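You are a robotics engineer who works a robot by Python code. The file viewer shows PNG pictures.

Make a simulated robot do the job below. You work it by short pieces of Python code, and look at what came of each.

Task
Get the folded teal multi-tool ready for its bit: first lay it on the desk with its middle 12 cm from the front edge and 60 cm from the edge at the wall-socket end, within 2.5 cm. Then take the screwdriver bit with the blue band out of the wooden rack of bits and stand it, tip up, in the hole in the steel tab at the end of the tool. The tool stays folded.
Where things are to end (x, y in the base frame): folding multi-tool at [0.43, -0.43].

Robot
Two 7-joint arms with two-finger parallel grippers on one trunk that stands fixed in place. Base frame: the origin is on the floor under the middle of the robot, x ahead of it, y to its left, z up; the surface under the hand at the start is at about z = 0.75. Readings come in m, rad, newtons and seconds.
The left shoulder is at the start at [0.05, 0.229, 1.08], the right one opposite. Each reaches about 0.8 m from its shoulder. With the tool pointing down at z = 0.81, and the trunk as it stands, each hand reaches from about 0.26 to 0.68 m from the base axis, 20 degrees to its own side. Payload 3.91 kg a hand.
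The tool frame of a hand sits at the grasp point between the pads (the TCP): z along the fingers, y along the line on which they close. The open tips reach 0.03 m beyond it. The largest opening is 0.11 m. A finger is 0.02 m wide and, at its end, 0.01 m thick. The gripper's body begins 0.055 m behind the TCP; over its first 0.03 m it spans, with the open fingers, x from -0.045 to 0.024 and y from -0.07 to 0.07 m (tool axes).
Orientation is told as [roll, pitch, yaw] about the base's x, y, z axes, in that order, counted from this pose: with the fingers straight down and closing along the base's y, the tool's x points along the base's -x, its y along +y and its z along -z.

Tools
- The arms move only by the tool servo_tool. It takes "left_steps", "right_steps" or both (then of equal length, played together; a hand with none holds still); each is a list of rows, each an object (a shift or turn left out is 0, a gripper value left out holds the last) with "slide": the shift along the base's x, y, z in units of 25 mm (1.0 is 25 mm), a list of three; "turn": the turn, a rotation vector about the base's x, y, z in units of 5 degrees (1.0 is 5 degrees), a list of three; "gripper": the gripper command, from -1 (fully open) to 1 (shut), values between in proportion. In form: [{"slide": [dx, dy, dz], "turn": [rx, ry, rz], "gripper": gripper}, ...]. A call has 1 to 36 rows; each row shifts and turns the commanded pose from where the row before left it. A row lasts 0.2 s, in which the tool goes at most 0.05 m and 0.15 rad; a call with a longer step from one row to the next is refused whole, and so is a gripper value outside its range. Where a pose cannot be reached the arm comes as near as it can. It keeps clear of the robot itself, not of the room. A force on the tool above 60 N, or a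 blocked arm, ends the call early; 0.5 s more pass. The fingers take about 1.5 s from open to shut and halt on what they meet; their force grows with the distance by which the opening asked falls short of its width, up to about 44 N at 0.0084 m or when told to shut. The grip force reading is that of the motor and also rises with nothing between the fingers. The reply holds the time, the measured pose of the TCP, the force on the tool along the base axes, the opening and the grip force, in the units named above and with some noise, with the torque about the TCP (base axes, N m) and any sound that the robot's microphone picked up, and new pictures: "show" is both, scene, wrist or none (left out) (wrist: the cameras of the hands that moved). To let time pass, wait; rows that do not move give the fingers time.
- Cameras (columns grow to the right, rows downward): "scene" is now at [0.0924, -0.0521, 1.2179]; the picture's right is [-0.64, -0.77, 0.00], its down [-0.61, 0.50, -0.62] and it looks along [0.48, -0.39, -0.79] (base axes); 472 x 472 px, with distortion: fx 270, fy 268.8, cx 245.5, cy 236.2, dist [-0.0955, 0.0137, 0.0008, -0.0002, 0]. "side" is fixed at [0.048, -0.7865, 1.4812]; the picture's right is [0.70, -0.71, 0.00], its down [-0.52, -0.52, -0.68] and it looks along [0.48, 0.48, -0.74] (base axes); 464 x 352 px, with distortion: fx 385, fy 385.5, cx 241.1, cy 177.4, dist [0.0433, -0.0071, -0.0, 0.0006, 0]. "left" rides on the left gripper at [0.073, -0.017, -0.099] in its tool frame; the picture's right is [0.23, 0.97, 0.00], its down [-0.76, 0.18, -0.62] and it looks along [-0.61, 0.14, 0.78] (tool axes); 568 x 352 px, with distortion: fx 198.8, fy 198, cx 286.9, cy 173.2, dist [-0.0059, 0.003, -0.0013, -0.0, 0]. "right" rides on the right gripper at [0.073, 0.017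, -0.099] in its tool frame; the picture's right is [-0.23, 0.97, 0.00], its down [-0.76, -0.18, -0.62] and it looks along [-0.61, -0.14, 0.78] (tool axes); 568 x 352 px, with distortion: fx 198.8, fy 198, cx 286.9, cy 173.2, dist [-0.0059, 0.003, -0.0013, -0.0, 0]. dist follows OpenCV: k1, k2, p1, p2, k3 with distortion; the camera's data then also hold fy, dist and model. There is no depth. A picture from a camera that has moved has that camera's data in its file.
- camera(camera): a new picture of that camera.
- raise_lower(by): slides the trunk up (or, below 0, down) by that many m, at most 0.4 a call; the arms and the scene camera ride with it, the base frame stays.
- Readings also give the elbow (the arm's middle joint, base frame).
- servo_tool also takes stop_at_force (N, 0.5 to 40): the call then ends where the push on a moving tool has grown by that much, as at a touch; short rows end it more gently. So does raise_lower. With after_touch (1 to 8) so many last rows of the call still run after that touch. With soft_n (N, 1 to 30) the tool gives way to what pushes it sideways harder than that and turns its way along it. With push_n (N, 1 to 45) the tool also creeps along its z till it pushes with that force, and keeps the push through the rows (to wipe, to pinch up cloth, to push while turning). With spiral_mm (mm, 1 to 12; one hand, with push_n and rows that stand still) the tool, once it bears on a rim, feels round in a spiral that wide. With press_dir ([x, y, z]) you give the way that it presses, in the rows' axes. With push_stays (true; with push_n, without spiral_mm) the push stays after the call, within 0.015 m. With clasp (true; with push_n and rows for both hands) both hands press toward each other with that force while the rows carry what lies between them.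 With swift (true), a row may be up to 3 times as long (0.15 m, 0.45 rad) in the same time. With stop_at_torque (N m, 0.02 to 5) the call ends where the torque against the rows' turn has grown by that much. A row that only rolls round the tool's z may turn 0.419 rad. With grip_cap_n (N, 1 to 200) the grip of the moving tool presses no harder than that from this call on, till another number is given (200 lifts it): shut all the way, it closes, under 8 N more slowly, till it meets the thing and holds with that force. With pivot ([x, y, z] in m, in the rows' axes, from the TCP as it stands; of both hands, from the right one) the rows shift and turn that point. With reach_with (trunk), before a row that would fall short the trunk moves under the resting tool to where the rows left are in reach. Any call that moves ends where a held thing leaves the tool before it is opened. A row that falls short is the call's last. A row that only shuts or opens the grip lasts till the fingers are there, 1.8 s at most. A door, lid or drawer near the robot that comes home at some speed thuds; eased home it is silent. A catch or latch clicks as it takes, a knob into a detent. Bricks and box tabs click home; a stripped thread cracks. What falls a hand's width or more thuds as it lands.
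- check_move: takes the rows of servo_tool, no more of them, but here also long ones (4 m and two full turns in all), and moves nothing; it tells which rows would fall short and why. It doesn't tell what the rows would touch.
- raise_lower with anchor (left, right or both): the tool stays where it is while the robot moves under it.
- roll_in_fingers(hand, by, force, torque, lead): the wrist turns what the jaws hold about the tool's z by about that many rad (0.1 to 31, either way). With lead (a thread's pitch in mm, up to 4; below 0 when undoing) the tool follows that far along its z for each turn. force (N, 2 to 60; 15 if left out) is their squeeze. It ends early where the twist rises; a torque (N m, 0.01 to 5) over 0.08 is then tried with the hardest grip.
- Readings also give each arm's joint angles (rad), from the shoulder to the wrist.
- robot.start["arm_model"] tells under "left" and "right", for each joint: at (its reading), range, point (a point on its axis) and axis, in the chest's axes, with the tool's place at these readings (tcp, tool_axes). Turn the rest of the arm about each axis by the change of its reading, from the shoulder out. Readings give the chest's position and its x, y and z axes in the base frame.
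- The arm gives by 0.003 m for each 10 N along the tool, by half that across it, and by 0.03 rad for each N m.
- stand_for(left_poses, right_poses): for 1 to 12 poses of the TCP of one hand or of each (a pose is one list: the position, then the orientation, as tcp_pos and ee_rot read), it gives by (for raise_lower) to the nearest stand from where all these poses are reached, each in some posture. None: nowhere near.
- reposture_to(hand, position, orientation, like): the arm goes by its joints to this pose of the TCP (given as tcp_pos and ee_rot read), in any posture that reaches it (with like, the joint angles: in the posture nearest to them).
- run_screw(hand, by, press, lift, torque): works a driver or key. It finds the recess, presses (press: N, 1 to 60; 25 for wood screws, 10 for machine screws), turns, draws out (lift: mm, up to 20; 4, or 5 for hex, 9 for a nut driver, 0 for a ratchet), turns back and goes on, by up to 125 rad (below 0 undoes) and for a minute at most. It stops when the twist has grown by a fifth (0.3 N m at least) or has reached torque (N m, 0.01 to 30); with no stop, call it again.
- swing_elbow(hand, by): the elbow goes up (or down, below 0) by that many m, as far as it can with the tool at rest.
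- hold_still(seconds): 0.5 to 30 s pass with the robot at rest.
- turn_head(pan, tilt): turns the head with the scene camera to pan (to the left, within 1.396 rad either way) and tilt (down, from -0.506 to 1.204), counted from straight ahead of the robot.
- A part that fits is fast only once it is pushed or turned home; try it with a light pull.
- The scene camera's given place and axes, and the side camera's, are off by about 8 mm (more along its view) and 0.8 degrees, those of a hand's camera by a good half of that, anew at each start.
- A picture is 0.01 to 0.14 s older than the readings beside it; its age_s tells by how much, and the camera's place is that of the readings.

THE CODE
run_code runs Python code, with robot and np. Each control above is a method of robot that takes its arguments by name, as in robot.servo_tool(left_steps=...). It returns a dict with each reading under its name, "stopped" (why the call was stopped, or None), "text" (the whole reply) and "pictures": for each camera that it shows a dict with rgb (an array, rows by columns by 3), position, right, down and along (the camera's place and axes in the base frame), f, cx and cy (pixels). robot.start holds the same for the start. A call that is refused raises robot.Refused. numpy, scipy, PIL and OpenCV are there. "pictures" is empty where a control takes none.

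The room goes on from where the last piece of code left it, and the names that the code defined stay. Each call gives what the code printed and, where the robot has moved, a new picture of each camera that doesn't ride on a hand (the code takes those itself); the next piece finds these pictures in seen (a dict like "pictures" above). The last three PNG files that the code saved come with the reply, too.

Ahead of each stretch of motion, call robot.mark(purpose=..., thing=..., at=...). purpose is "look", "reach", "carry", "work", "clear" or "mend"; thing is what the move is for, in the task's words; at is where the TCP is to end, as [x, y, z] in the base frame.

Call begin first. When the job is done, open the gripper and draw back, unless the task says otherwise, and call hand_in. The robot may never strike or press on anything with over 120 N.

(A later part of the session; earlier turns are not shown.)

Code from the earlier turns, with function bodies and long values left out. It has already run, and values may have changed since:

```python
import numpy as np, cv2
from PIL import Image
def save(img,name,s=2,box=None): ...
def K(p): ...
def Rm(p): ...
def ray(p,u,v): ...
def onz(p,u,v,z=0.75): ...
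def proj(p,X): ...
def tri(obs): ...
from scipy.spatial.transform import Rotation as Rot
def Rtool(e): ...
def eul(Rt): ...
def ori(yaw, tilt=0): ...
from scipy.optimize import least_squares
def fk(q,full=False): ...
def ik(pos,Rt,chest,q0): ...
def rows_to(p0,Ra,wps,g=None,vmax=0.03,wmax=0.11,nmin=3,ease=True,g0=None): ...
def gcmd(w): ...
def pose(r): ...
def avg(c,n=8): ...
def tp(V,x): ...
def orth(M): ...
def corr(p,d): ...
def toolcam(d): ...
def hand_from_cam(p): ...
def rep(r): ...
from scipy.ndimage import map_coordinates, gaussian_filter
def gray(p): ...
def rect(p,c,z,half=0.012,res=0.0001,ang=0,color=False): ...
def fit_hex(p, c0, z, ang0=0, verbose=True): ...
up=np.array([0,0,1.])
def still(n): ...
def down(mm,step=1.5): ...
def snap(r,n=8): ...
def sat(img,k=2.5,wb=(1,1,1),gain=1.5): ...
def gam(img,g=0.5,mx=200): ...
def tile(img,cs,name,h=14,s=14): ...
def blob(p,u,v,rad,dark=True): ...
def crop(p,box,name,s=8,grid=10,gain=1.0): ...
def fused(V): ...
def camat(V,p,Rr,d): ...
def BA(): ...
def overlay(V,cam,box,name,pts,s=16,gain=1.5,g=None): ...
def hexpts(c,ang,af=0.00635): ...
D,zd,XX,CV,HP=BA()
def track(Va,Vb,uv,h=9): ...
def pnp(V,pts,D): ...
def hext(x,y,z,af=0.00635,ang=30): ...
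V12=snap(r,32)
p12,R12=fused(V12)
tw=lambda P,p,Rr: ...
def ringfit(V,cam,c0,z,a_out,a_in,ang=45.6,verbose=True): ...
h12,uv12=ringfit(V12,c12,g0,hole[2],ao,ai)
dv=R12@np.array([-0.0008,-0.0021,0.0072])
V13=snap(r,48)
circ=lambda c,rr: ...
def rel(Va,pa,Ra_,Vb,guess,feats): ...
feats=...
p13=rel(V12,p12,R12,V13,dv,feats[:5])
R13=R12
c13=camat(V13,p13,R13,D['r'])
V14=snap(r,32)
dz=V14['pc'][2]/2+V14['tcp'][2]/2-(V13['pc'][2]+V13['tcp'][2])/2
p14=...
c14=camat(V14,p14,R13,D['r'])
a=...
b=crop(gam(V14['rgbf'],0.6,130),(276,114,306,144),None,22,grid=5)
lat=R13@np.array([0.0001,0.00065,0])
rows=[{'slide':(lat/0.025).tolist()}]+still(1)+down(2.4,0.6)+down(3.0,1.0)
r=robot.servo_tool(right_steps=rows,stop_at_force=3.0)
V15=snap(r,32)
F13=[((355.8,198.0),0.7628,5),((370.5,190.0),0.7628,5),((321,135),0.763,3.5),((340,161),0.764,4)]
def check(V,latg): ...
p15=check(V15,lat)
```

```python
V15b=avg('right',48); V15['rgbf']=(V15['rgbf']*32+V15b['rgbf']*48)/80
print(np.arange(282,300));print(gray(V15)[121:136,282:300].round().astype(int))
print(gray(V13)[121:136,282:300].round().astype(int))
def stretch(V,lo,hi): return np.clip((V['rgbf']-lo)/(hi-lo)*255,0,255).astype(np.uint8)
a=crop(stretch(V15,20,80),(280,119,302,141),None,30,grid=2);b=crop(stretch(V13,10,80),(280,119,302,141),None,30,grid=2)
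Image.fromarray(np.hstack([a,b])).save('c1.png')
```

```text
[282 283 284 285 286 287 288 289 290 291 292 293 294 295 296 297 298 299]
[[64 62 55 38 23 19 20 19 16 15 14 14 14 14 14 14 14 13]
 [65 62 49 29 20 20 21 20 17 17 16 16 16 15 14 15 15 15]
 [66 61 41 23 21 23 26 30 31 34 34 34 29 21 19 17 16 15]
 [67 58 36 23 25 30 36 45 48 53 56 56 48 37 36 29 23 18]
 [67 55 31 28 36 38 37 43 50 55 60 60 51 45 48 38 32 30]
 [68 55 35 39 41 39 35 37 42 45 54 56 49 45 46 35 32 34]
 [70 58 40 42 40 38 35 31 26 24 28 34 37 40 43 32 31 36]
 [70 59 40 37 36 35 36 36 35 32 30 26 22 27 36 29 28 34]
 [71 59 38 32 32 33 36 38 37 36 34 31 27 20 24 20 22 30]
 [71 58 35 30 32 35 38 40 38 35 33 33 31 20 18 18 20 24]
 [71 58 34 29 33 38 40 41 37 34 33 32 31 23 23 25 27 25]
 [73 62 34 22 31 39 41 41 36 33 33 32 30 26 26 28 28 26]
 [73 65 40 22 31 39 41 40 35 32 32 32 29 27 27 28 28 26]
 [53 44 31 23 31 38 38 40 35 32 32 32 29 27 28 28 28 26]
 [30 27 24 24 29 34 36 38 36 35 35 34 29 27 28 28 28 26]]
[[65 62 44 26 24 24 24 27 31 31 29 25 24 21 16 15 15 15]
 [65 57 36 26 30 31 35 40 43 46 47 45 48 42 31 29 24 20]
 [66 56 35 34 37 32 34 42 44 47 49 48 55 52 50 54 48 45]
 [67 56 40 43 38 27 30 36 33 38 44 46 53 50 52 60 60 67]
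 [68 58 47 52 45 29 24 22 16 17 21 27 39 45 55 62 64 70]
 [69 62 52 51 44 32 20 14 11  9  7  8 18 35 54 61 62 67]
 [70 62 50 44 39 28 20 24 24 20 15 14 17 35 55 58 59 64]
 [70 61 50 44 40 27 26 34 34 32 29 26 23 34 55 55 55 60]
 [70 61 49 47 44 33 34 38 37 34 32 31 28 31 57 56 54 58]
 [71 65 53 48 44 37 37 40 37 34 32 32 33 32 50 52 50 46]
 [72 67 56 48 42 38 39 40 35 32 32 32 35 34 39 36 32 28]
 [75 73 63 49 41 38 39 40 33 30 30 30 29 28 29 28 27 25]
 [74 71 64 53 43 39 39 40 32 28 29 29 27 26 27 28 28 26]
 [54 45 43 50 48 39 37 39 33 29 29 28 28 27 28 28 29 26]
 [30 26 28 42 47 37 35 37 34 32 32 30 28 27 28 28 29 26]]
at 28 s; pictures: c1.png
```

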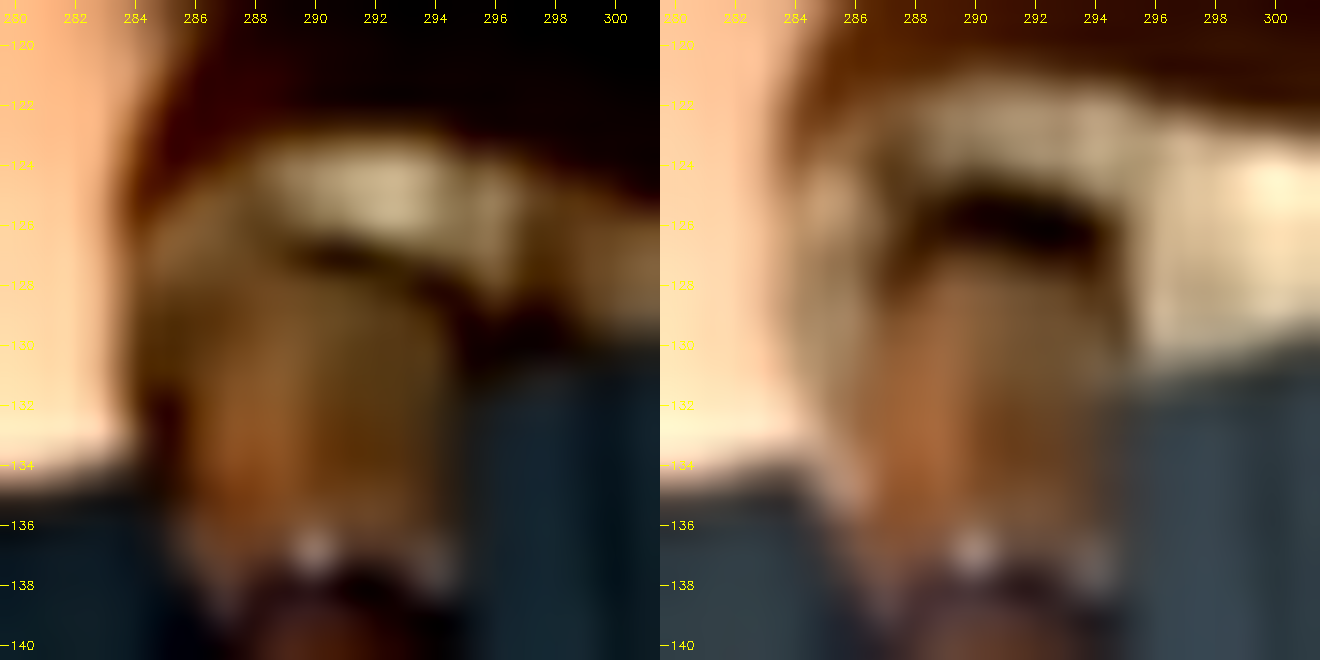

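```python
stepv=R13@np.array([0,0.0002,0])
rows=[{'slide':(stepv/0.025).tolist()} for _ in range(7)]+still(3)
robot.mark(purpose='work',thing='screwdriver bit with the blue band',at=(p15+R13@np.array([0,0.0004,0.0055])).tolist())
r=robot.servo_tool(right_steps=rows,push_n=2.5); rep(r)
V16=snap(r,32)
p16=check(V16,R13@np.array([0,0.0005,0]))
```

```text
{'time': 29.9, 'stopped': None, 'right_tcp_pos': [0.4012, -0.4699, 0.8011], 'right_ee_rot': [-0.003, -0.003, 0.274], 'right_force': [1.4, -1.1, 2.5], 'right_moment': [-0.06, 0.0, 0.04], 'right_gripper_width': 0.0053, 'right_grasp_force': 23.0, 'right_joint angles': [0.511, 1.33, -0.607, 1.693, 1.353, -1.511, -0.017], 'right_elbow': [0.1072, -0.526, 1.0111], 'chest position': [0.0005, 0.0005, 1.0777]}
["right joints allow a turn about the tool's z of: [2.967, -2.967]"]
cam-derived [ 0.4009 -0.4699  0.8016] [-0.0005 -0.0042  0.2729] fk [ 0.4016 -0.4694  0.8006]
-0.003623470363265602
dev from commanded [-0.0001  0.0005  0.0003] [ 0.29  0.01  0.43 -0.26 -0.36  0.05 -0.09  0.09]
hole in hand [ 0.0042 -0.0006  0.0429]
at 30 s; pictures: scene, side, c1.png
```

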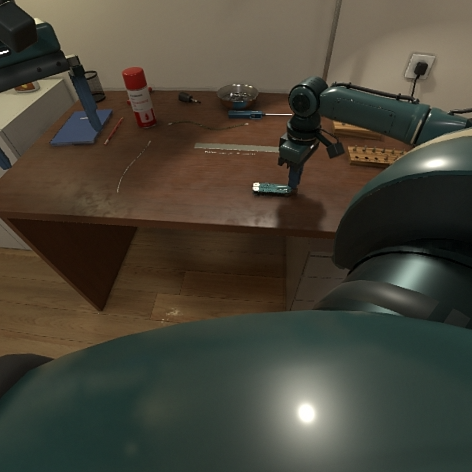

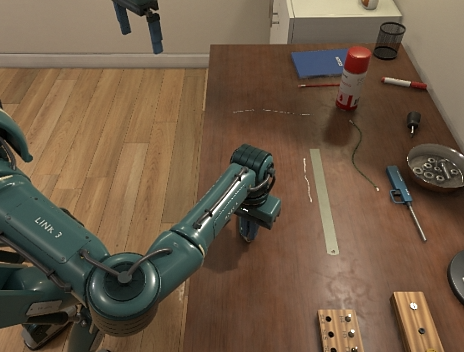

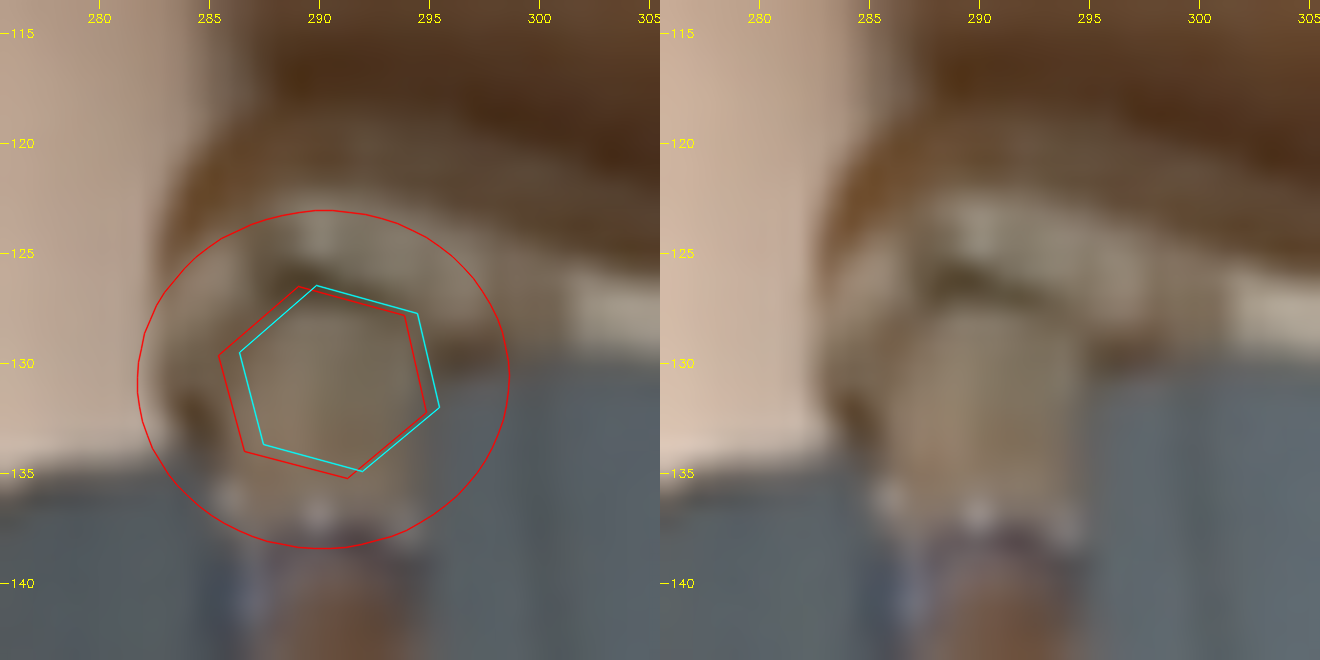

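```python
V16b=avg('right',48); V16['rgbf']=(V16['rgbf']*32+V16b['rgbf']*48)/80
def shift(Va,Vb,uv,h):
    a=cv2.GaussianBlur(np.sqrt(gray(Va)),(0,0),0.6);b=cv2.GaussianBlur(np.sqrt(gray(Vb)),(0,0),0.6)
    yy,xx=np.mgrid[-h:h+1,-h:h+1]; T=map_coordinates(a,[uv[1]+yy,uv[0]+xx],order=3);T=(T-T.mean())/T.std()
    def f(d):
        I=map_coordinates(b,[uv[1]+d[1]+yy,uv[0]+d[0]+xx],order=3);return ((I-I.mean())/I.std()-T).ravel()
    return least_squares(f,[0.01,0.01],loss='soft_l1',f_scale=0.3).x
save(V16['rgb'],'c2.png',2)
for nm,uv,h in [('rivf',(357,200),6),('rivn',(372,192),6),('clipbase',(321,136),4),('cliptip',(341,163),5),('handle corner',(322,129),4),('ruler',(159,210),8),('bit tip',(291,146),3),('shoulder',(290,137),2),('deskedge',(490,110),8)]:
    print(nm,shift(V15,V16,uv,h).round(2))
print(np.arange(280,300));print(gray(V16)[120:136,280:300].round().astype(int))
a=crop(stretch(V15,15,80),(278,116,306,141),None,24,grid=2);b=crop(stretch(V16,15,80),(278,116,306,141),None,24,grid=2)
Image.fromarray(np.hstack([a,b])).save('c1.png')
```

```text
rivf [-1.44  0.18]
rivn [-1.55  0.28]
clipbase [-0.93 -0.02]
cliptip [-1.19  0.06]
handle corner [-0.57 -0.12]
ruler [-1.02  0.05]
bit tip [-0.11 -0.19]
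shoulder [ 0.01 -0.04]
deskedge [-1.54  0.78]
[280 281 282 283 284 285 286 287 288 289 290 291 292 293 294 295 296 297 298 299]
[[66 64 62 58 47 30 20 18 19 19 18 18 21 20 18 18 17 16 15 13]
 [67 65 63 54 35 21 19 19 20 20 18 19 21 20 19 19 18 18 17 18]
 [68 67 64 49 26 19 21 21 25 27 26 26 26 23 20 19 18 18 19 19]
 [69 68 64 41 22 21 24 26 32 39 43 40 37 34 30 27 21 20 19 17]
 [69 68 62 34 23 28 30 27 28 35 46 40 38 41 41 38 34 31 26 21]
 [69 68 61 32 31 40 39 27 25 30 40 37 36 41 42 39 42 39 33 31]
 [71 70 62 36 41 47 41 27 19 15 18 26 32 37 39 37 42 42 34 34]
 [71 70 60 41 44 43 37 28 19 19 20 20 20 24 30 35 40 40 32 33]
 [71 70 62 45 41 36 29 27 28 34 35 33 29 26 27 30 34 33 28 30]
 [71 70 61 42 34 30 26 29 34 38 37 36 32 31 30 24 21 21 22 26]
 [72 71 60 36 29 28 28 33 37 40 38 35 33 32 32 22 17 18 21 24]
 [73 71 61 34 26 27 30 36 40 41 38 34 33 33 33 25 23 25 27 25]
 [74 73 67 37 18 21 32 39 41 41 37 34 33 33 31 26 26 28 28 26]
 [75 74 70 48 21 18 31 40 41 41 36 33 32 32 30 27 27 28 28 26]
 [64 60 52 38 23 20 30 38 39 40 36 33 33 32 30 27 27 28 28 26]
 [34 33 30 27 23 24 33 35 37 39 38 36 36 34 30 27 28 28 28 26]]
at 30 s; pictures: c2.png, c1.png
```

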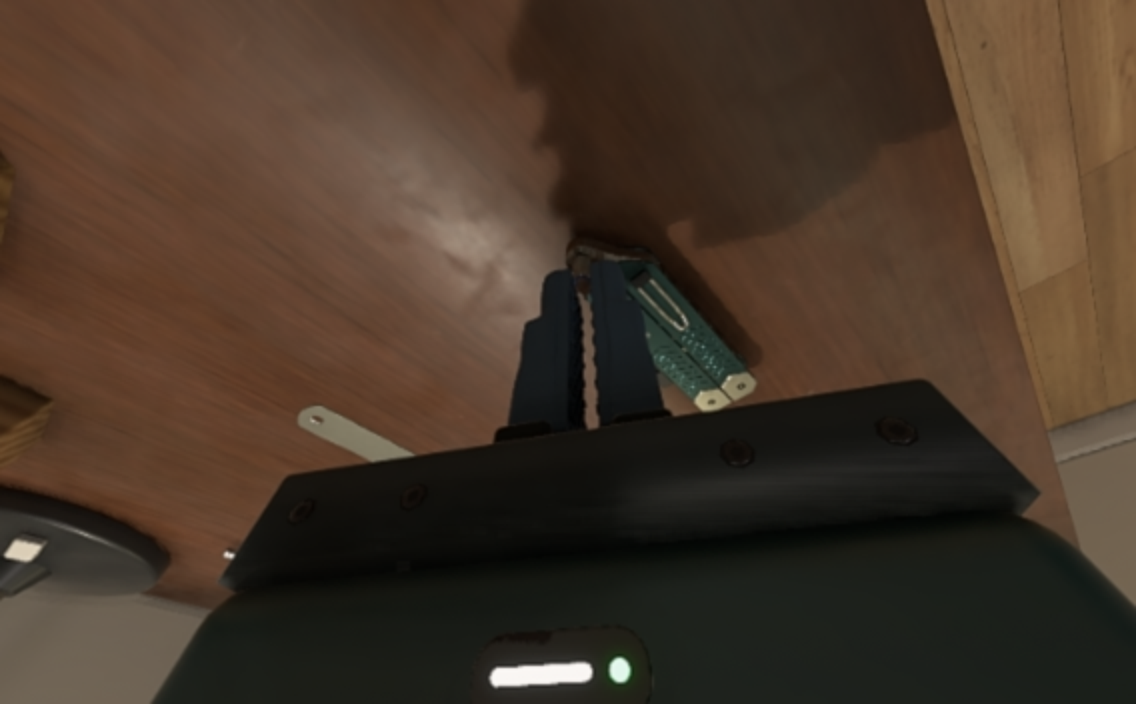

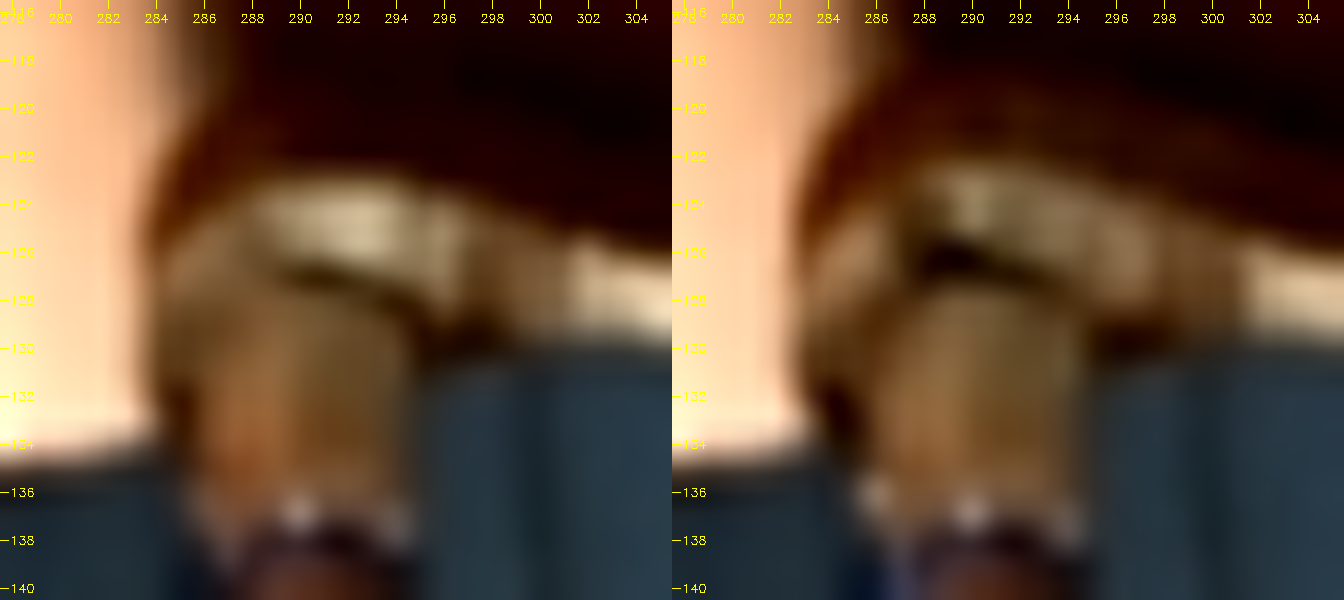

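```python
rows=[{'slide':(R13@np.array([0,-0.00045,0])/0.025).tolist()} for _ in range(2)]+[{'slide':(R13@np.array([0.00012,0,0])/0.025).tolist()} for _ in range(8)]+still(4)
robot.mark(purpose='work',thing='screwdriver bit with the blue band',at=(p16+R13@np.array([0.0005,0,0.0055])).tolist())
r=robot.servo_tool(right_steps=rows,push_n=2.0); rep(r)
V17=snap(r,48)
p17=check(V17,R13@np.array([0.0005,0.001,0]))
a=crop(stretch(V16,15,80),(278,116,306,141),None,24,grid=2);b=crop(stretch(V17,15,80),(278,116,306,141),None,24,grid=2)
Image.fromarray(np.hstack([a,b])).save('c2.png')
```

```text
{'time': 32.9, 'stopped': None, 'right_tcp_pos': [0.4009, -0.4697, 0.8011], 'right_ee_rot': [-0.002, -0.003, 0.273], 'right_force': [0.5, -0.3, 2.4], 'right_moment': [-0.01, -0.01, -0.02], 'right_gripper_width': 0.0053, 'right_grasp_force': 22.9, 'right_joint angles': [0.51, 1.332, -0.607, 1.693, 1.353, -1.511, -0.017], 'right_elbow': [0.1072, -0.526, 1.0111], 'chest position': [0.0005, 0.0005, 1.0777]}
["right joints allow a turn about the tool's z of: [2.967, -2.967]"]
cam-derived [ 0.4005 -0.4697  0.8017] [ 0.0003 -0.0036  0.2727] fk [ 0.4011 -0.4703  0.8006]
-0.0036011570605549714
dev from commanded [0.0001 0.0004 0.0004] [ 0.29 -0.    0.46 -0.21 -0.21  0.   -0.12  0.26]
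hole in hand [ 0.0038 -0.0009  0.0431]
at 33 s; pictures: scene, side, c1.png, c2.png
```

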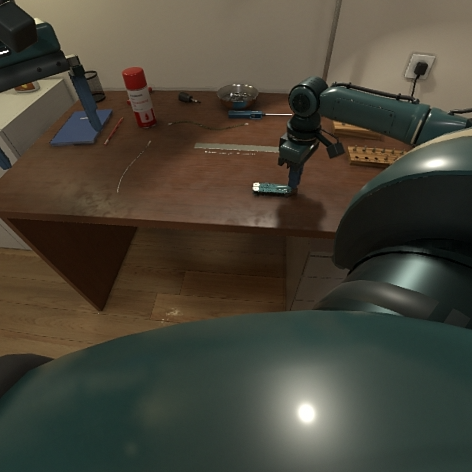

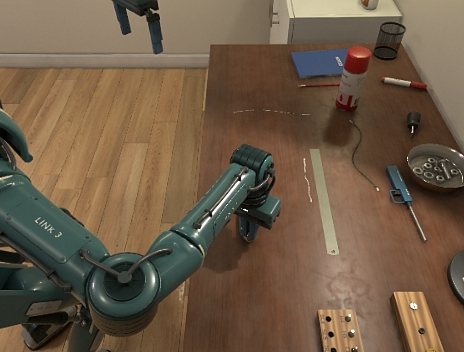

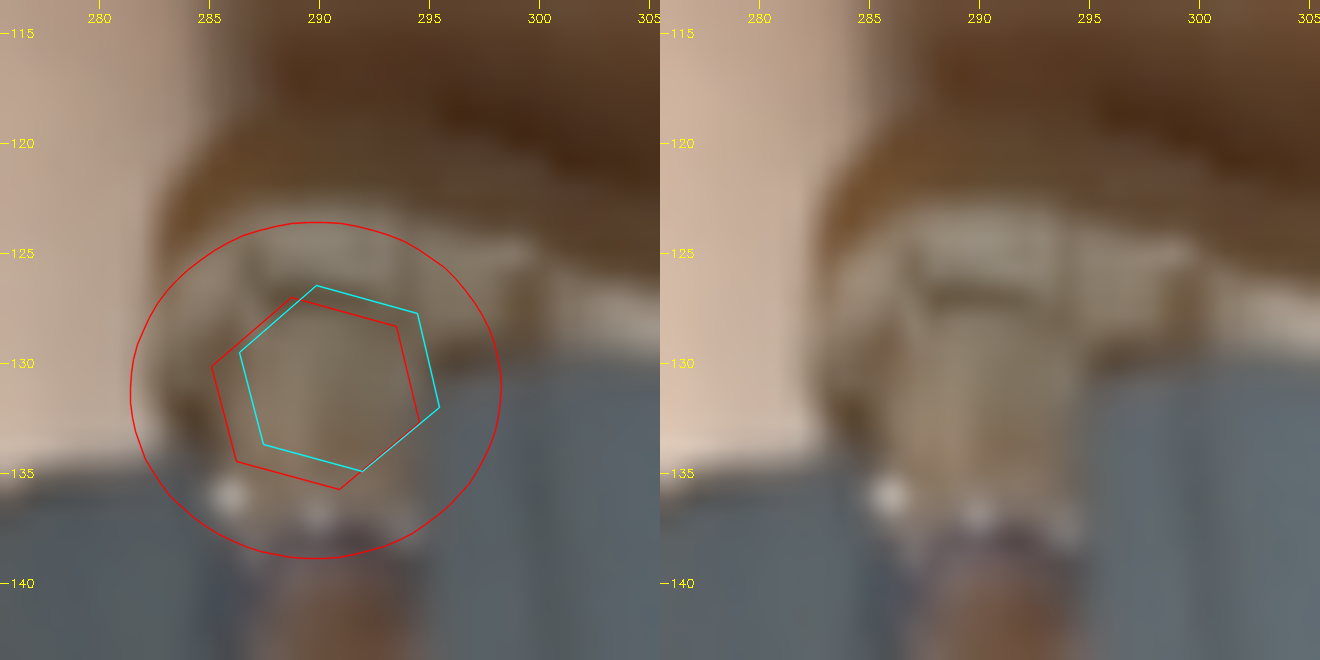

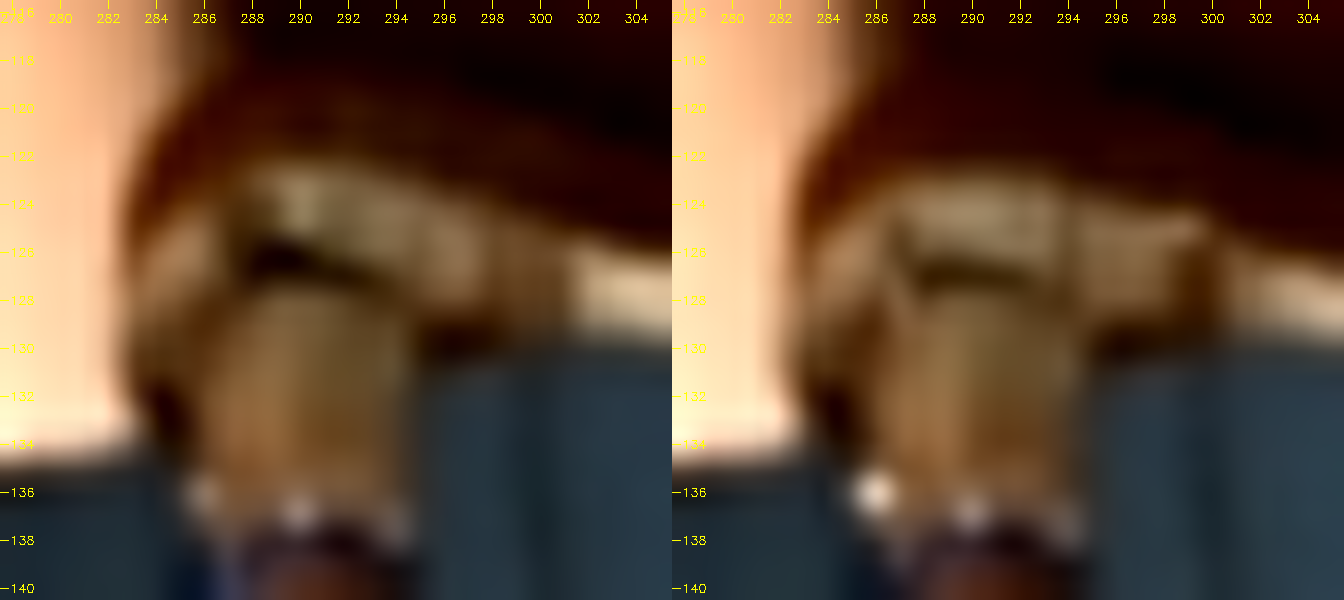

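```python
def hp(V):
    g=np.sqrt(gray(V)); return cv2.GaussianBlur(g,(0,0),0.8)-cv2.GaussianBlur(g,(0,0),3.0)
Vref=V15; pref=p15; cref=camat(Vref,pref,R13,D['r'])
def grid_on(cam,poly,z,stp=2):
    m=np.zeros((352,568),np.uint8); cv2.fillPoly(m,[np.array(poly,np.int32)],1); yy,xx=np.nonzero(m); k=(yy%stp==0)&(xx%stp==0); uv=np.c_[xx[k],yy[k]].astype(float)
    x=cv2.undistortPoints(uv[:,None],K(cam),cam['dist'])[:,0]; d=np.c_[x,np.ones(len(x))]@Rm(cam); return uv,cam['position']+d*((z-cam['position'][2])/d[:,2])[:,None]
uv1,W1=grid_on(cref,[(40,10),(235,10),(245,120),(235,215),(60,240),(40,180)],0.7474)
uv2,W2=grid_on(cref,[(385,135),(470,85),(490,180),(395,185)],0.7474)
uvd=np.r_[uv1,uv2];Wd=np.r_[W1,W2]
uvt,Wt=grid_on(cref,[(318,131),(326,132),(374,186),(376,194),(357,203),(350,200),(329,176),(323,150)],0.7628,1)
Href=hp(Vref)
def samp(Hh_,uv): return map_coordinates(Hh_,[uv[:,1],uv[:,0]],order=1)
Td=samp(Href,uvd);Tt=samp(Href,uvt)
def align(V,g):
    Hh_=hp(V)
    def f(e):
        cam=camat(V,pref+e[:3]*1e-3,Rot.from_rotvec(e[3:6]*1e-2).as_matrix()@R13,D['r']); return np.r_[(samp(Hh_,proj(cam,Wd))-Td)/0.02,e[3:6]/0.3]
    s=least_squares(f,np.r_[(g-pref)*1000,0,0,0]+0.003,loss='cauchy',diff_step=None,x_scale=1,max_nfev=40); e=s.x
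    p=pref+e[:3]*1e-3;Rr=Rot.from_rotvec(e[3:6]*1e-2).as_matrix()@R13;cam=camat(V,p,Rr,D['r'])
    def f2(t):
        Wn=(Wt-h12)@Rot.from_rotvec([0,0,t[2]*1e-2]).as_matrix().T+h12+np.array([t[0],t[1],0])*1e-3; return (samp(Hh_,proj(cam,Wn))-Tt)/0.05
    s2=least_squares(f2,np.zeros(3)+0.003,loss='cauchy'); t=s2.x; hh=h12+np.array([t[0],t[1],0])*1e-3
    bw=p+Rr@np.array([0.0042,0,0.043])
    print('bit end moved (hand axes, mm)',(R13.T@(bw-(pref+R13@np.array([0.0042,0,0.043])))*1000).round(2),'rot',(e[3:6]*10).round(1),'| tool moved',(R13.T@(hh-h12)*1000).round(2)[:2],'deg',round(np.degrees(t[2]*1e-2),2),'| hole in hand',(Rr.T@(hh-p)*1000).round(2))
    return p,Rr,hh
AL={}
for nm,V,g in [('13',V13,p13),('14',V14,p14),('16',V16,p16),('17',V17,p17)]:
    print(nm,end=' ');AL[nm]=align(V,g)
print(np.arange(280,300));print(gray(V17)[120:136,280:300].round().astype(int))
```

```text
13 bit end moved (hand axes, mm) [-0.15  0.09 -3.23] rot [ 0.   0.1 -0.2] | tool moved [-0.09  0.  ] deg 0.05 | hole in hand [ 4.25  0.35 46.08]
14 bit end moved (hand axes, mm) [ 0.01 -0.04 -0.  ] rot [-0.1  0.1 -0.1] | tool moved [ 0.01 -0.02] deg 0.02 | hole in hand [ 4.19  0.46 42.85]
16 bit end moved (hand axes, mm) [-0.08  1.4   0.01] rot [-0.9 -0.7 -0.2] | tool moved [0.33 0.69] deg -0.48 | hole in hand [ 4.61 -0.27 42.84]
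17 bit end moved (hand axes, mm) [ 0.2   1.72 -0.01] rot [-0.2 -0.1 -0.4] | tool moved [0.44 0.75] deg -0.56 | hole in hand [ 4.43 -0.53 42.86]
[280 281 282 283 284 285 286 287 288 289 290 291 292 293 294 295 296 297 298 299]
[[67 65 62 58 48 30 19 17 17 17 16 16 16 15 15 14 14 13 12 10]
 [68 66 63 55 37 22 19 18 18 17 17 17 16 16 16 16 16 16 16 15]
 [69 68 64 45 25 20 20 21 20 19 20 20 19 18 17 16 18 18 17 17]
 [70 69 63 36 22 22 26 30 33 33 34 33 31 29 22 19 18 18 16 17]
 [71 69 60 31 23 29 36 39 45 46 47 46 42 41 33 32 29 25 23 23]
 [71 69 58 31 32 41 40 34 42 45 46 46 42 42 36 40 40 40 41 40]
 [72 70 58 36 43 48 41 31 34 33 36 40 41 41 34 39 40 41 37 29]
 [72 70 57 39 45 45 39 34 24 23 24 25 27 33 31 37 38 39 34 25]
 [73 71 58 43 42 38 33 39 31 35 35 33 30 29 28 35 36 35 31 24]
 [73 71 56 41 35 29 27 37 38 40 38 36 33 31 30 29 24 23 23 21]
 [74 71 53 35 30 26 28 36 39 42 38 35 34 34 33 24 18 19 21 22]
 [75 72 54 30 27 26 31 38 41 42 38 34 34 34 34 26 24 26 27 26]
 [75 74 62 31 18 22 33 40 42 43 37 33 33 33 31 27 27 29 29 26]
 [76 76 69 38 18 19 32 41 42 43 36 32 32 31 29 27 28 29 29 27]
 [65 62 53 34 22 21 31 39 40 42 35 31 31 31 29 28 28 29 29 26]
 [35 34 31 27 24 27 40 37 37 40 36 35 35 33 29 27 28 29 29 27]]
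at 33 s; pictures: none, as the robot has not moved
```

```python
def slide(dx,dy,push=1.5,n=4,ns=3):
    rows=[{'slide':(R13@np.array([dx/n,dy/n,0])/25).tolist()} for _ in range(n)]+still(ns)
    r=robot.servo_tool(right_steps=rows,push_n=push); print(r['stopped'],r['right_force'],r['right_tcp_pos'],r['right_joint angles']); return r
def look(r,prev):
    V=snap(r,40); g=prev.copy(); g[2]=p15[2]+(V['pc'][2]-V15['pc'][2]+V['tcp'][2]-V15['tcp'][2])/2
    if abs(g[2]-prev[2])<0.001: g[2]=prev[2]
    p,Rr,hh=align(V,g)
    crop(stretch(V,15,80),(278,116,306,141),'c1.png',24,grid=2); return V,p,Rr,hh
robot.mark(purpose='work',thing='screwdriver bit with the blue band',at=(AL['17'][0]+R13@np.array([0.0007,-0.0005,0.0055])).tolist())
r=slide(0.45,-0.65)
V18,p18,R18,h18=look(r,AL['17'][0])
```

```text
None [0.2, 0.1, 0.3] [0.4, -0.4711, 0.8019] [0.508, 1.335, -0.607, 1.695, 1.354, -1.51, -0.017]
cam-derived [ 0.4003 -0.4701  0.8008] [-0.0015 -0.0027  0.2724] fk [ 0.4003 -0.4706  0.8007]
bit end moved (hand axes, mm) [ 0.99  1.35 -0.05] rot [-0.6  0.2 -0.5] | tool moved [0.51 0.76] deg -0.59 | hole in hand [ 3.71 -0.15 42.9 ]
at 35 s; pictures: scene, side, c1.png
```

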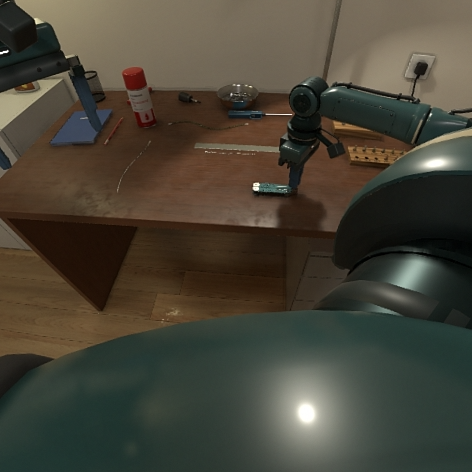

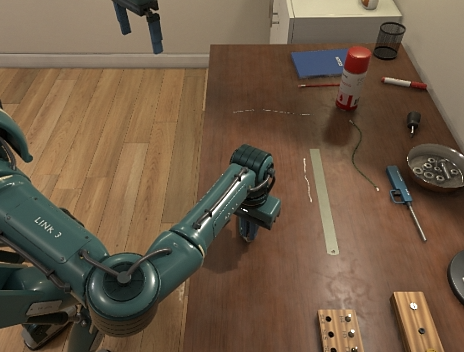

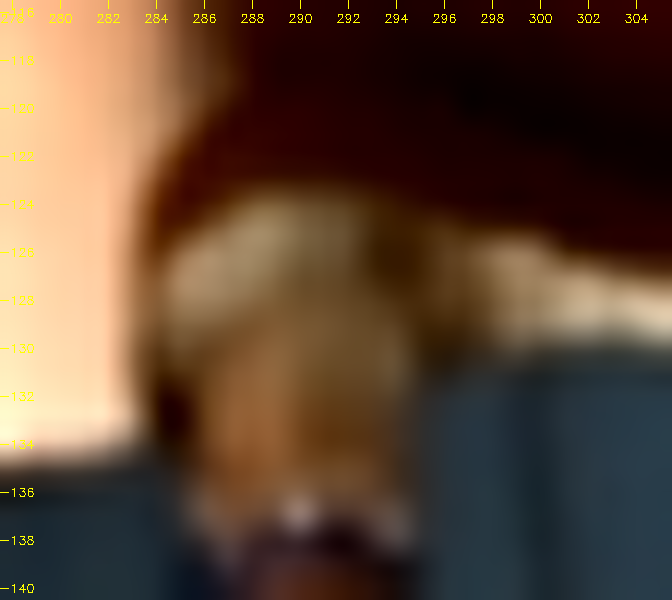

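```python
robot.mark(purpose='work',thing='screwdriver bit with the blue band',at=(p18-up*0.0055).tolist())
r=robot.servo_tool(right_steps=down(2.4,0.6)+down(3.0,1.0),stop_at_force=3.5); rep(r)
V19,p19,R19,h19=look(r,p18)
```

```text
{'time': 35.8, 'stopped': "stopped in row 4 (right hand): the force on the tool changed by as much as was asked; the commanded pose now lies on the row's line, as far along as the tool got", 'right_tcp_pos': [0.4003, -0.4713, 0.8019], 'right_ee_rot': [-0.002, -0.003, 0.274], 'right_force': [0.5, 0.3, 0.3], 'right_moment': [-0.01, -0.03, 0.02], 'right_gripper_width': 0.0053, 'right_grasp_force': 23.3, 'right_joint angles': [0.508, 1.333, -0.606, 1.693, 1.354, -1.51, -0.019], 'right_elbow': [0.1056, -0.5283, 1.0158], 'chest position': [0.0006, 0.0004, 1.0777]}
["right joints allow a turn about the tool's z of: [2.967, -2.967]", "stopped in row 4 (right hand): the force on the tool changed by as much as was asked; the commanded pose now lies on the row's line, as far along as the tool got"]
cam-derived [ 0.4006 -0.4704  0.8008] [-0.001  -0.003   0.2724] fk [ 0.4008 -0.4706  0.8005]
bit end moved (hand axes, mm) [ 0.76  1.04 -0.04] rot [ 0.1 -0.1 -0.2] | tool moved [0.25 0.34] deg -0.24 | hole in hand [ 3.68 -0.27 42.89]
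at 36 s; pictures: scene, side, c1.png
```

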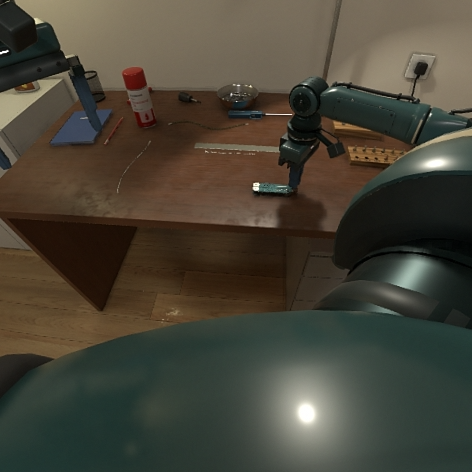

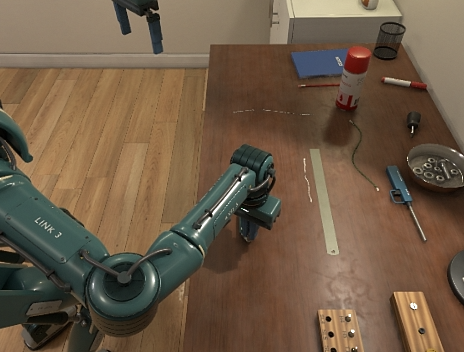

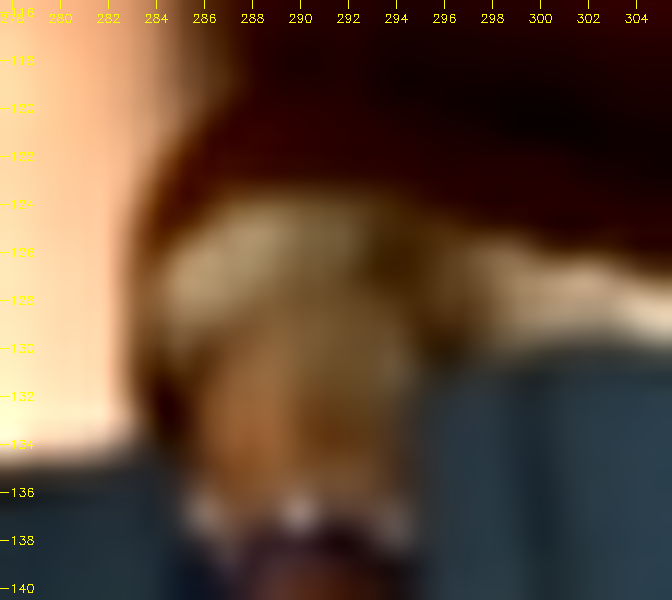

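```python
def nudge(dx,dy,dz=0):
    r=robot.servo_tool(right_steps=[{'slide':(R13@np.array([dx/2,dy/2,dz/2])/25).tolist()} for _ in range(2)]+still(2)); print(r['stopped'],r['right_force'],r['right_tcp_pos'],r['right_joint angles']); return r
robot.mark(purpose='work',thing='screwdriver bit with the blue band',at=(p19-up*0.0055).tolist())
r=nudge(-0.6,-0.3,-0.15)
V20,p20,R20,h20=look(r,p19)
```

```text
None [0.0, -0.4, 0.3] [0.4006, -0.4727, 0.8013] [0.511, 1.332, -0.606, 1.688, 1.353, -1.511, -0.023]
cam-derived [ 0.3998 -0.4711  0.8018] [ 0.0002 -0.0032  0.2723] fk [ 0.4017 -0.4719  0.801 ]
bit end moved (hand axes, mm) [0.18 0.1  0.01] rot [-0.2 -0.5  0.1] | tool moved [0.27 0.35] deg -0.22 | hole in hand [ 4.28  0.69 42.84]
at 37 s; pictures: scene, side, c1.png
```

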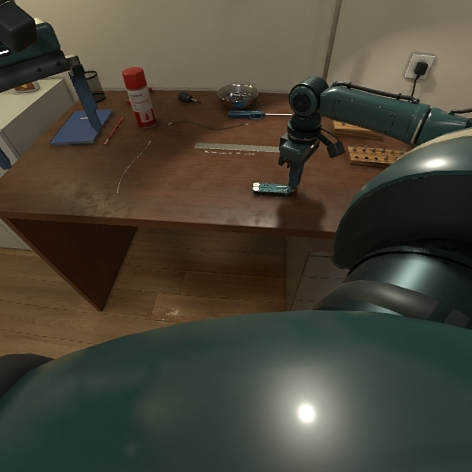

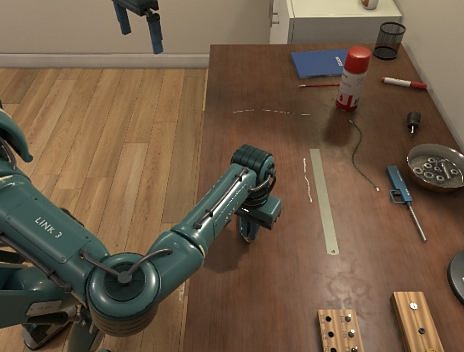

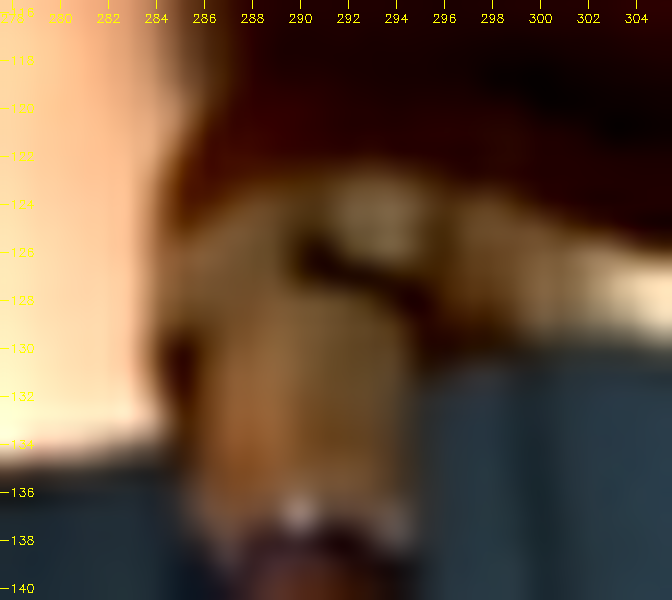

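```python
r=slide(0.25,0.9,push=1.8,n=8,ns=3)
V21,p21,R21,h21=look(r,p20)
```

```text
None [-0.5, 0.2, 0.5] [0.3996, -0.4724, 0.8016] [0.508, 1.333, -0.606, 1.693, 1.354, -1.51, -0.019]
cam-derived [ 0.3999 -0.4719  0.801 ] [-0.0001 -0.0033  0.272 ] fk [ 0.4007 -0.4705  0.8005]
bit end moved (hand axes, mm) [ 0.77  1.03 -0.01] rot [-0.5 -0.  -0.3] | tool moved [0.44 0.85] deg -0.58 | hole in hand [ 3.86  0.25 42.86]
at 39 s; pictures: scene, side, c1.png
```

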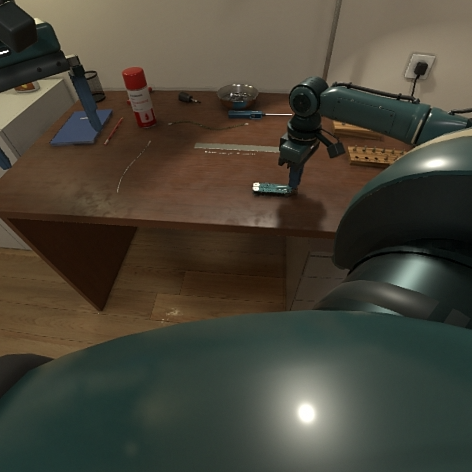

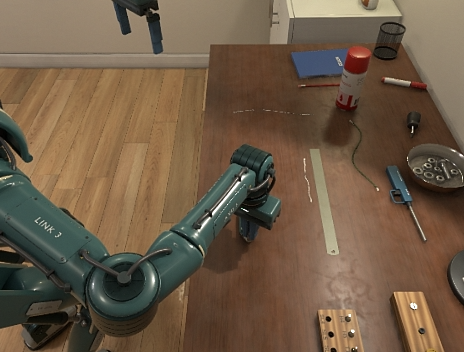

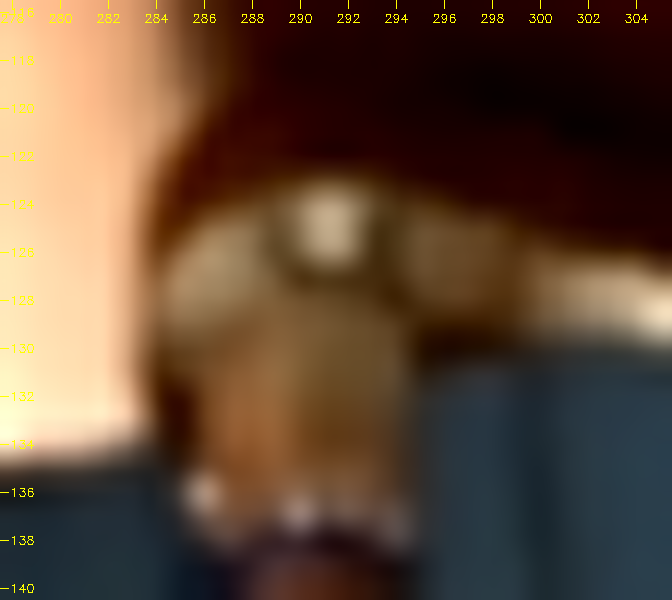

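```python
eax=np.array([0.866,-0.5]);epp=np.array([0.5,0.866])
def ap(Rr,hh,p): h=(Rr.T@(hh-p)*1000); print('axial',round(h[:2]@eax,2),'perp',round(h[:2]@epp,2),'z',round(h[2],2))
r=slide(*(-1.25*eax),push=2.2,n=10,ns=3)
V22,p22,R22,h22=look(r,p21); ap(R22,h22,p22)
```

```text
None [0.1, -0.1, -0.4] [0.4003, -0.4704, 0.7965] [0.501, 1.326, -0.611, 1.688, 1.346, -1.499, -0.019]
cam-derived [ 0.4004 -0.47    0.7958] [-0.001  -0.0013  0.2713] fk [ 0.4011 -0.47    0.7947]
bit end moved (hand axes, mm) [0.2  1.72 5.67] rot [-0.  -0.4 -0. ] | tool moved [0.21 0.97] deg -0.63 | hole in hand [ 4.2  -0.31 37.19]
axial 3.79 perp 1.83 z 37.19
at 42 s; pictures: scene, side, c1.png
```

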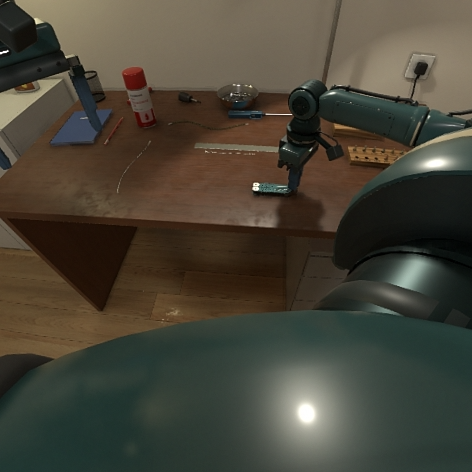

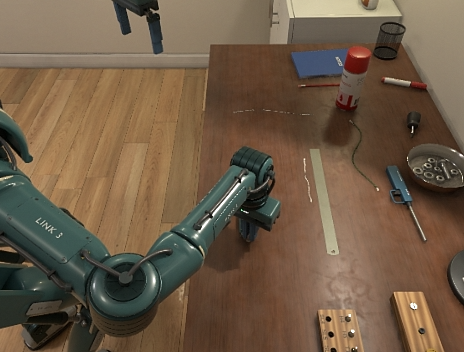

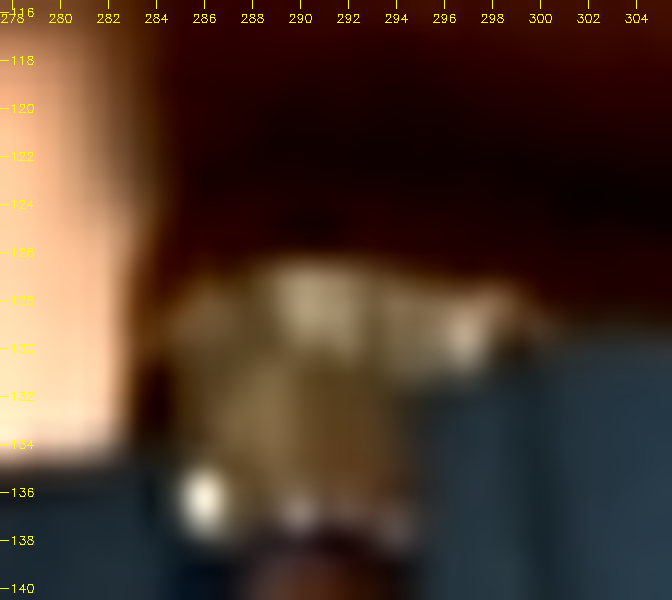

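```python
robot.mark(purpose='work',thing='screwdriver bit with the blue band',at=(p22-up*0.003).tolist())
r=robot.servo_tool(right_steps=down(4.8,0.6),stop_at_force=3.0); rep(r)
V23,p23,R23,h23=look(r,p22); ap(R23,h23,p23)
crop(gam(V23['rgbf'],0.6,150),(262,105,332,165),'c1.png',14,grid=5)
```

```text
{'time': 43.9, 'stopped': "stopped in row 6 (right hand): the force on the tool changed by as much as was asked; the commanded pose now lies on the row's line, as far along as the tool got", 'right_tcp_pos': [0.4004, -0.4698, 0.7939], 'right_ee_rot': [-0.002, -0.003, 0.274], 'right_force': [0.9, 0.6, 0.0], 'right_moment': [0.0, 0.0, -0.01], 'right_gripper_width': 0.0053, 'right_grasp_force': 22.9, 'right_joint angles': [0.499, 1.325, -0.611, 1.686, 1.344, -1.496, -0.019], 'right_elbow': [0.1074, -0.5252, 1.0081], 'chest position': [0.0006, 0.0004, 1.0777]}
["right joints allow a turn about the tool's z of: [2.967, -2.967]", "stopped in row 6 (right hand): the force on the tool changed by as much as was asked; the commanded pose now lies on the row's line, as far along as the tool got"]
cam-derived [ 0.4004 -0.4705  0.7944] [-0.0003 -0.0048  0.2719] fk [ 0.4013 -0.4704  0.7936]
bit end moved (hand axes, mm) [0.24 1.75 7.26] rot [-0.1 -0.2 -0. ] | tool moved [0.05 1.14] deg -0.65 | hole in hand [ 4.01 -0.18 35.59]
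axial 3.56 perp 1.85 z 35.59
at 44 s; pictures: scene, side, c1.png
```

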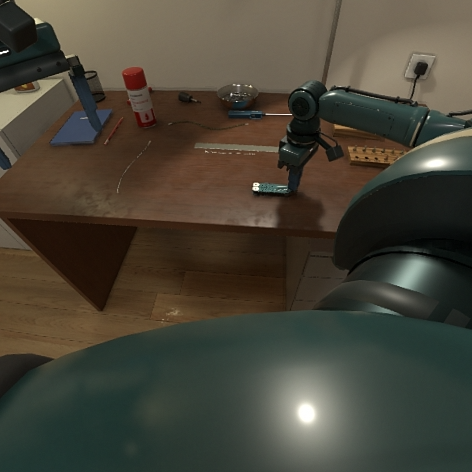

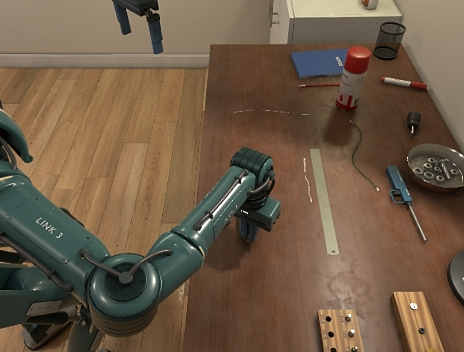

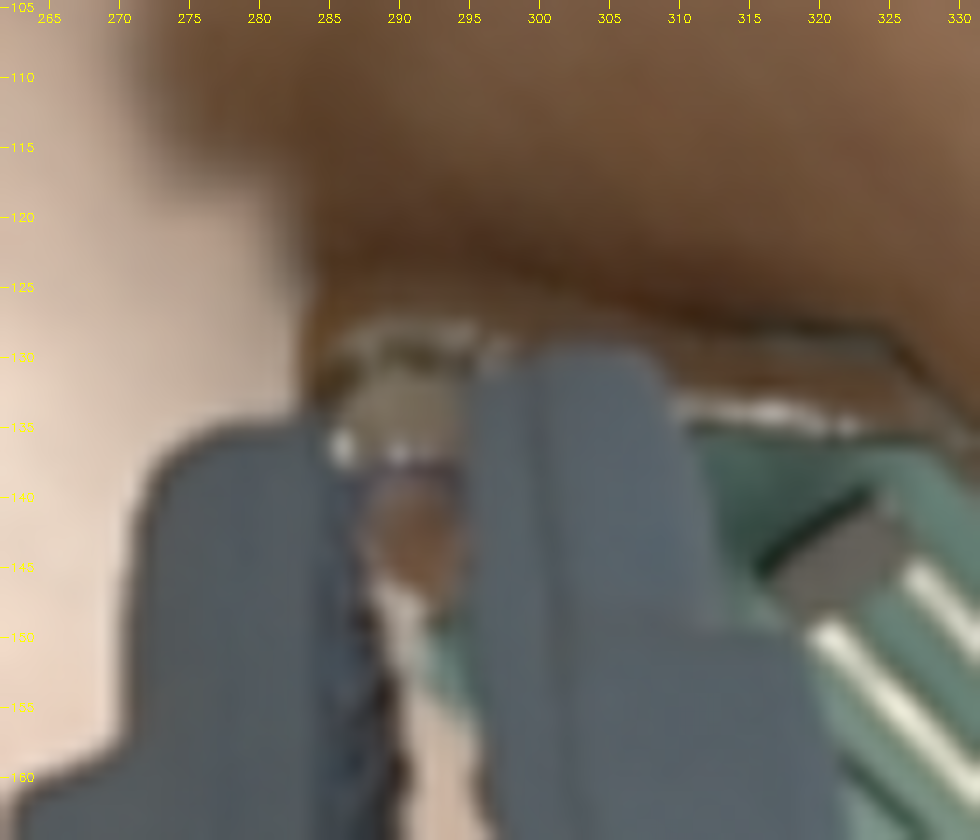

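```python
robot.mark(purpose='clear',thing='screwdriver bit with the blue band',at=(p23+up*0.035).tolist())
r=robot.servo_tool(right_steps=[{'gripper':gcmd(0.013)}]+still(1)); rep(r)
V24,p24,R24,h24=look(r,p23); ap(R24,h24,p24)
a=crop(gam(V23['rgbf'],0.6,150),(275,118,310,158),None,18,grid=5);b=crop(gam(V24['rgbf'],0.6,150),(275,118,310,158),None,18,grid=5)
Image.fromarray(np.hstack([a,b])).save('c1.png')
```

```text
{'time': 44.6, 'stopped': None, 'right_tcp_pos': [0.4009, -0.4699, 0.7948], 'right_ee_rot': [-0.002, -0.003, 0.274], 'right_force': [0.2, 0.8, -0.3], 'right_moment': [0.01, 0.0, -0.01], 'right_gripper_width': 0.0132, 'right_grasp_force': 0.0, 'right_joint angles': [0.501, 1.323, -0.611, 1.686, 1.344, -1.497, -0.017], 'right_elbow': [0.1074, -0.5252, 1.0081], 'chest position': [0.0006, 0.0004, 1.0777]}
["right joints allow a turn about the tool's z of: [2.967, -2.967]"]
cam-derived [ 0.4007 -0.4699  0.7945] [-0.    -0.005  0.272] fk [ 0.4019 -0.4696  0.7939]
bit end moved (hand axes, mm) [-0.22  2.23  7.21] rot [ 0.4 -0.4 -0. ] | tool moved [0.55 3.87] deg -2.08 | hole in hand [ 4.96  2.08 35.64]
axial 3.26 perp 4.28 z 35.64
at 45 s; pictures: scene, side, c1.png
```

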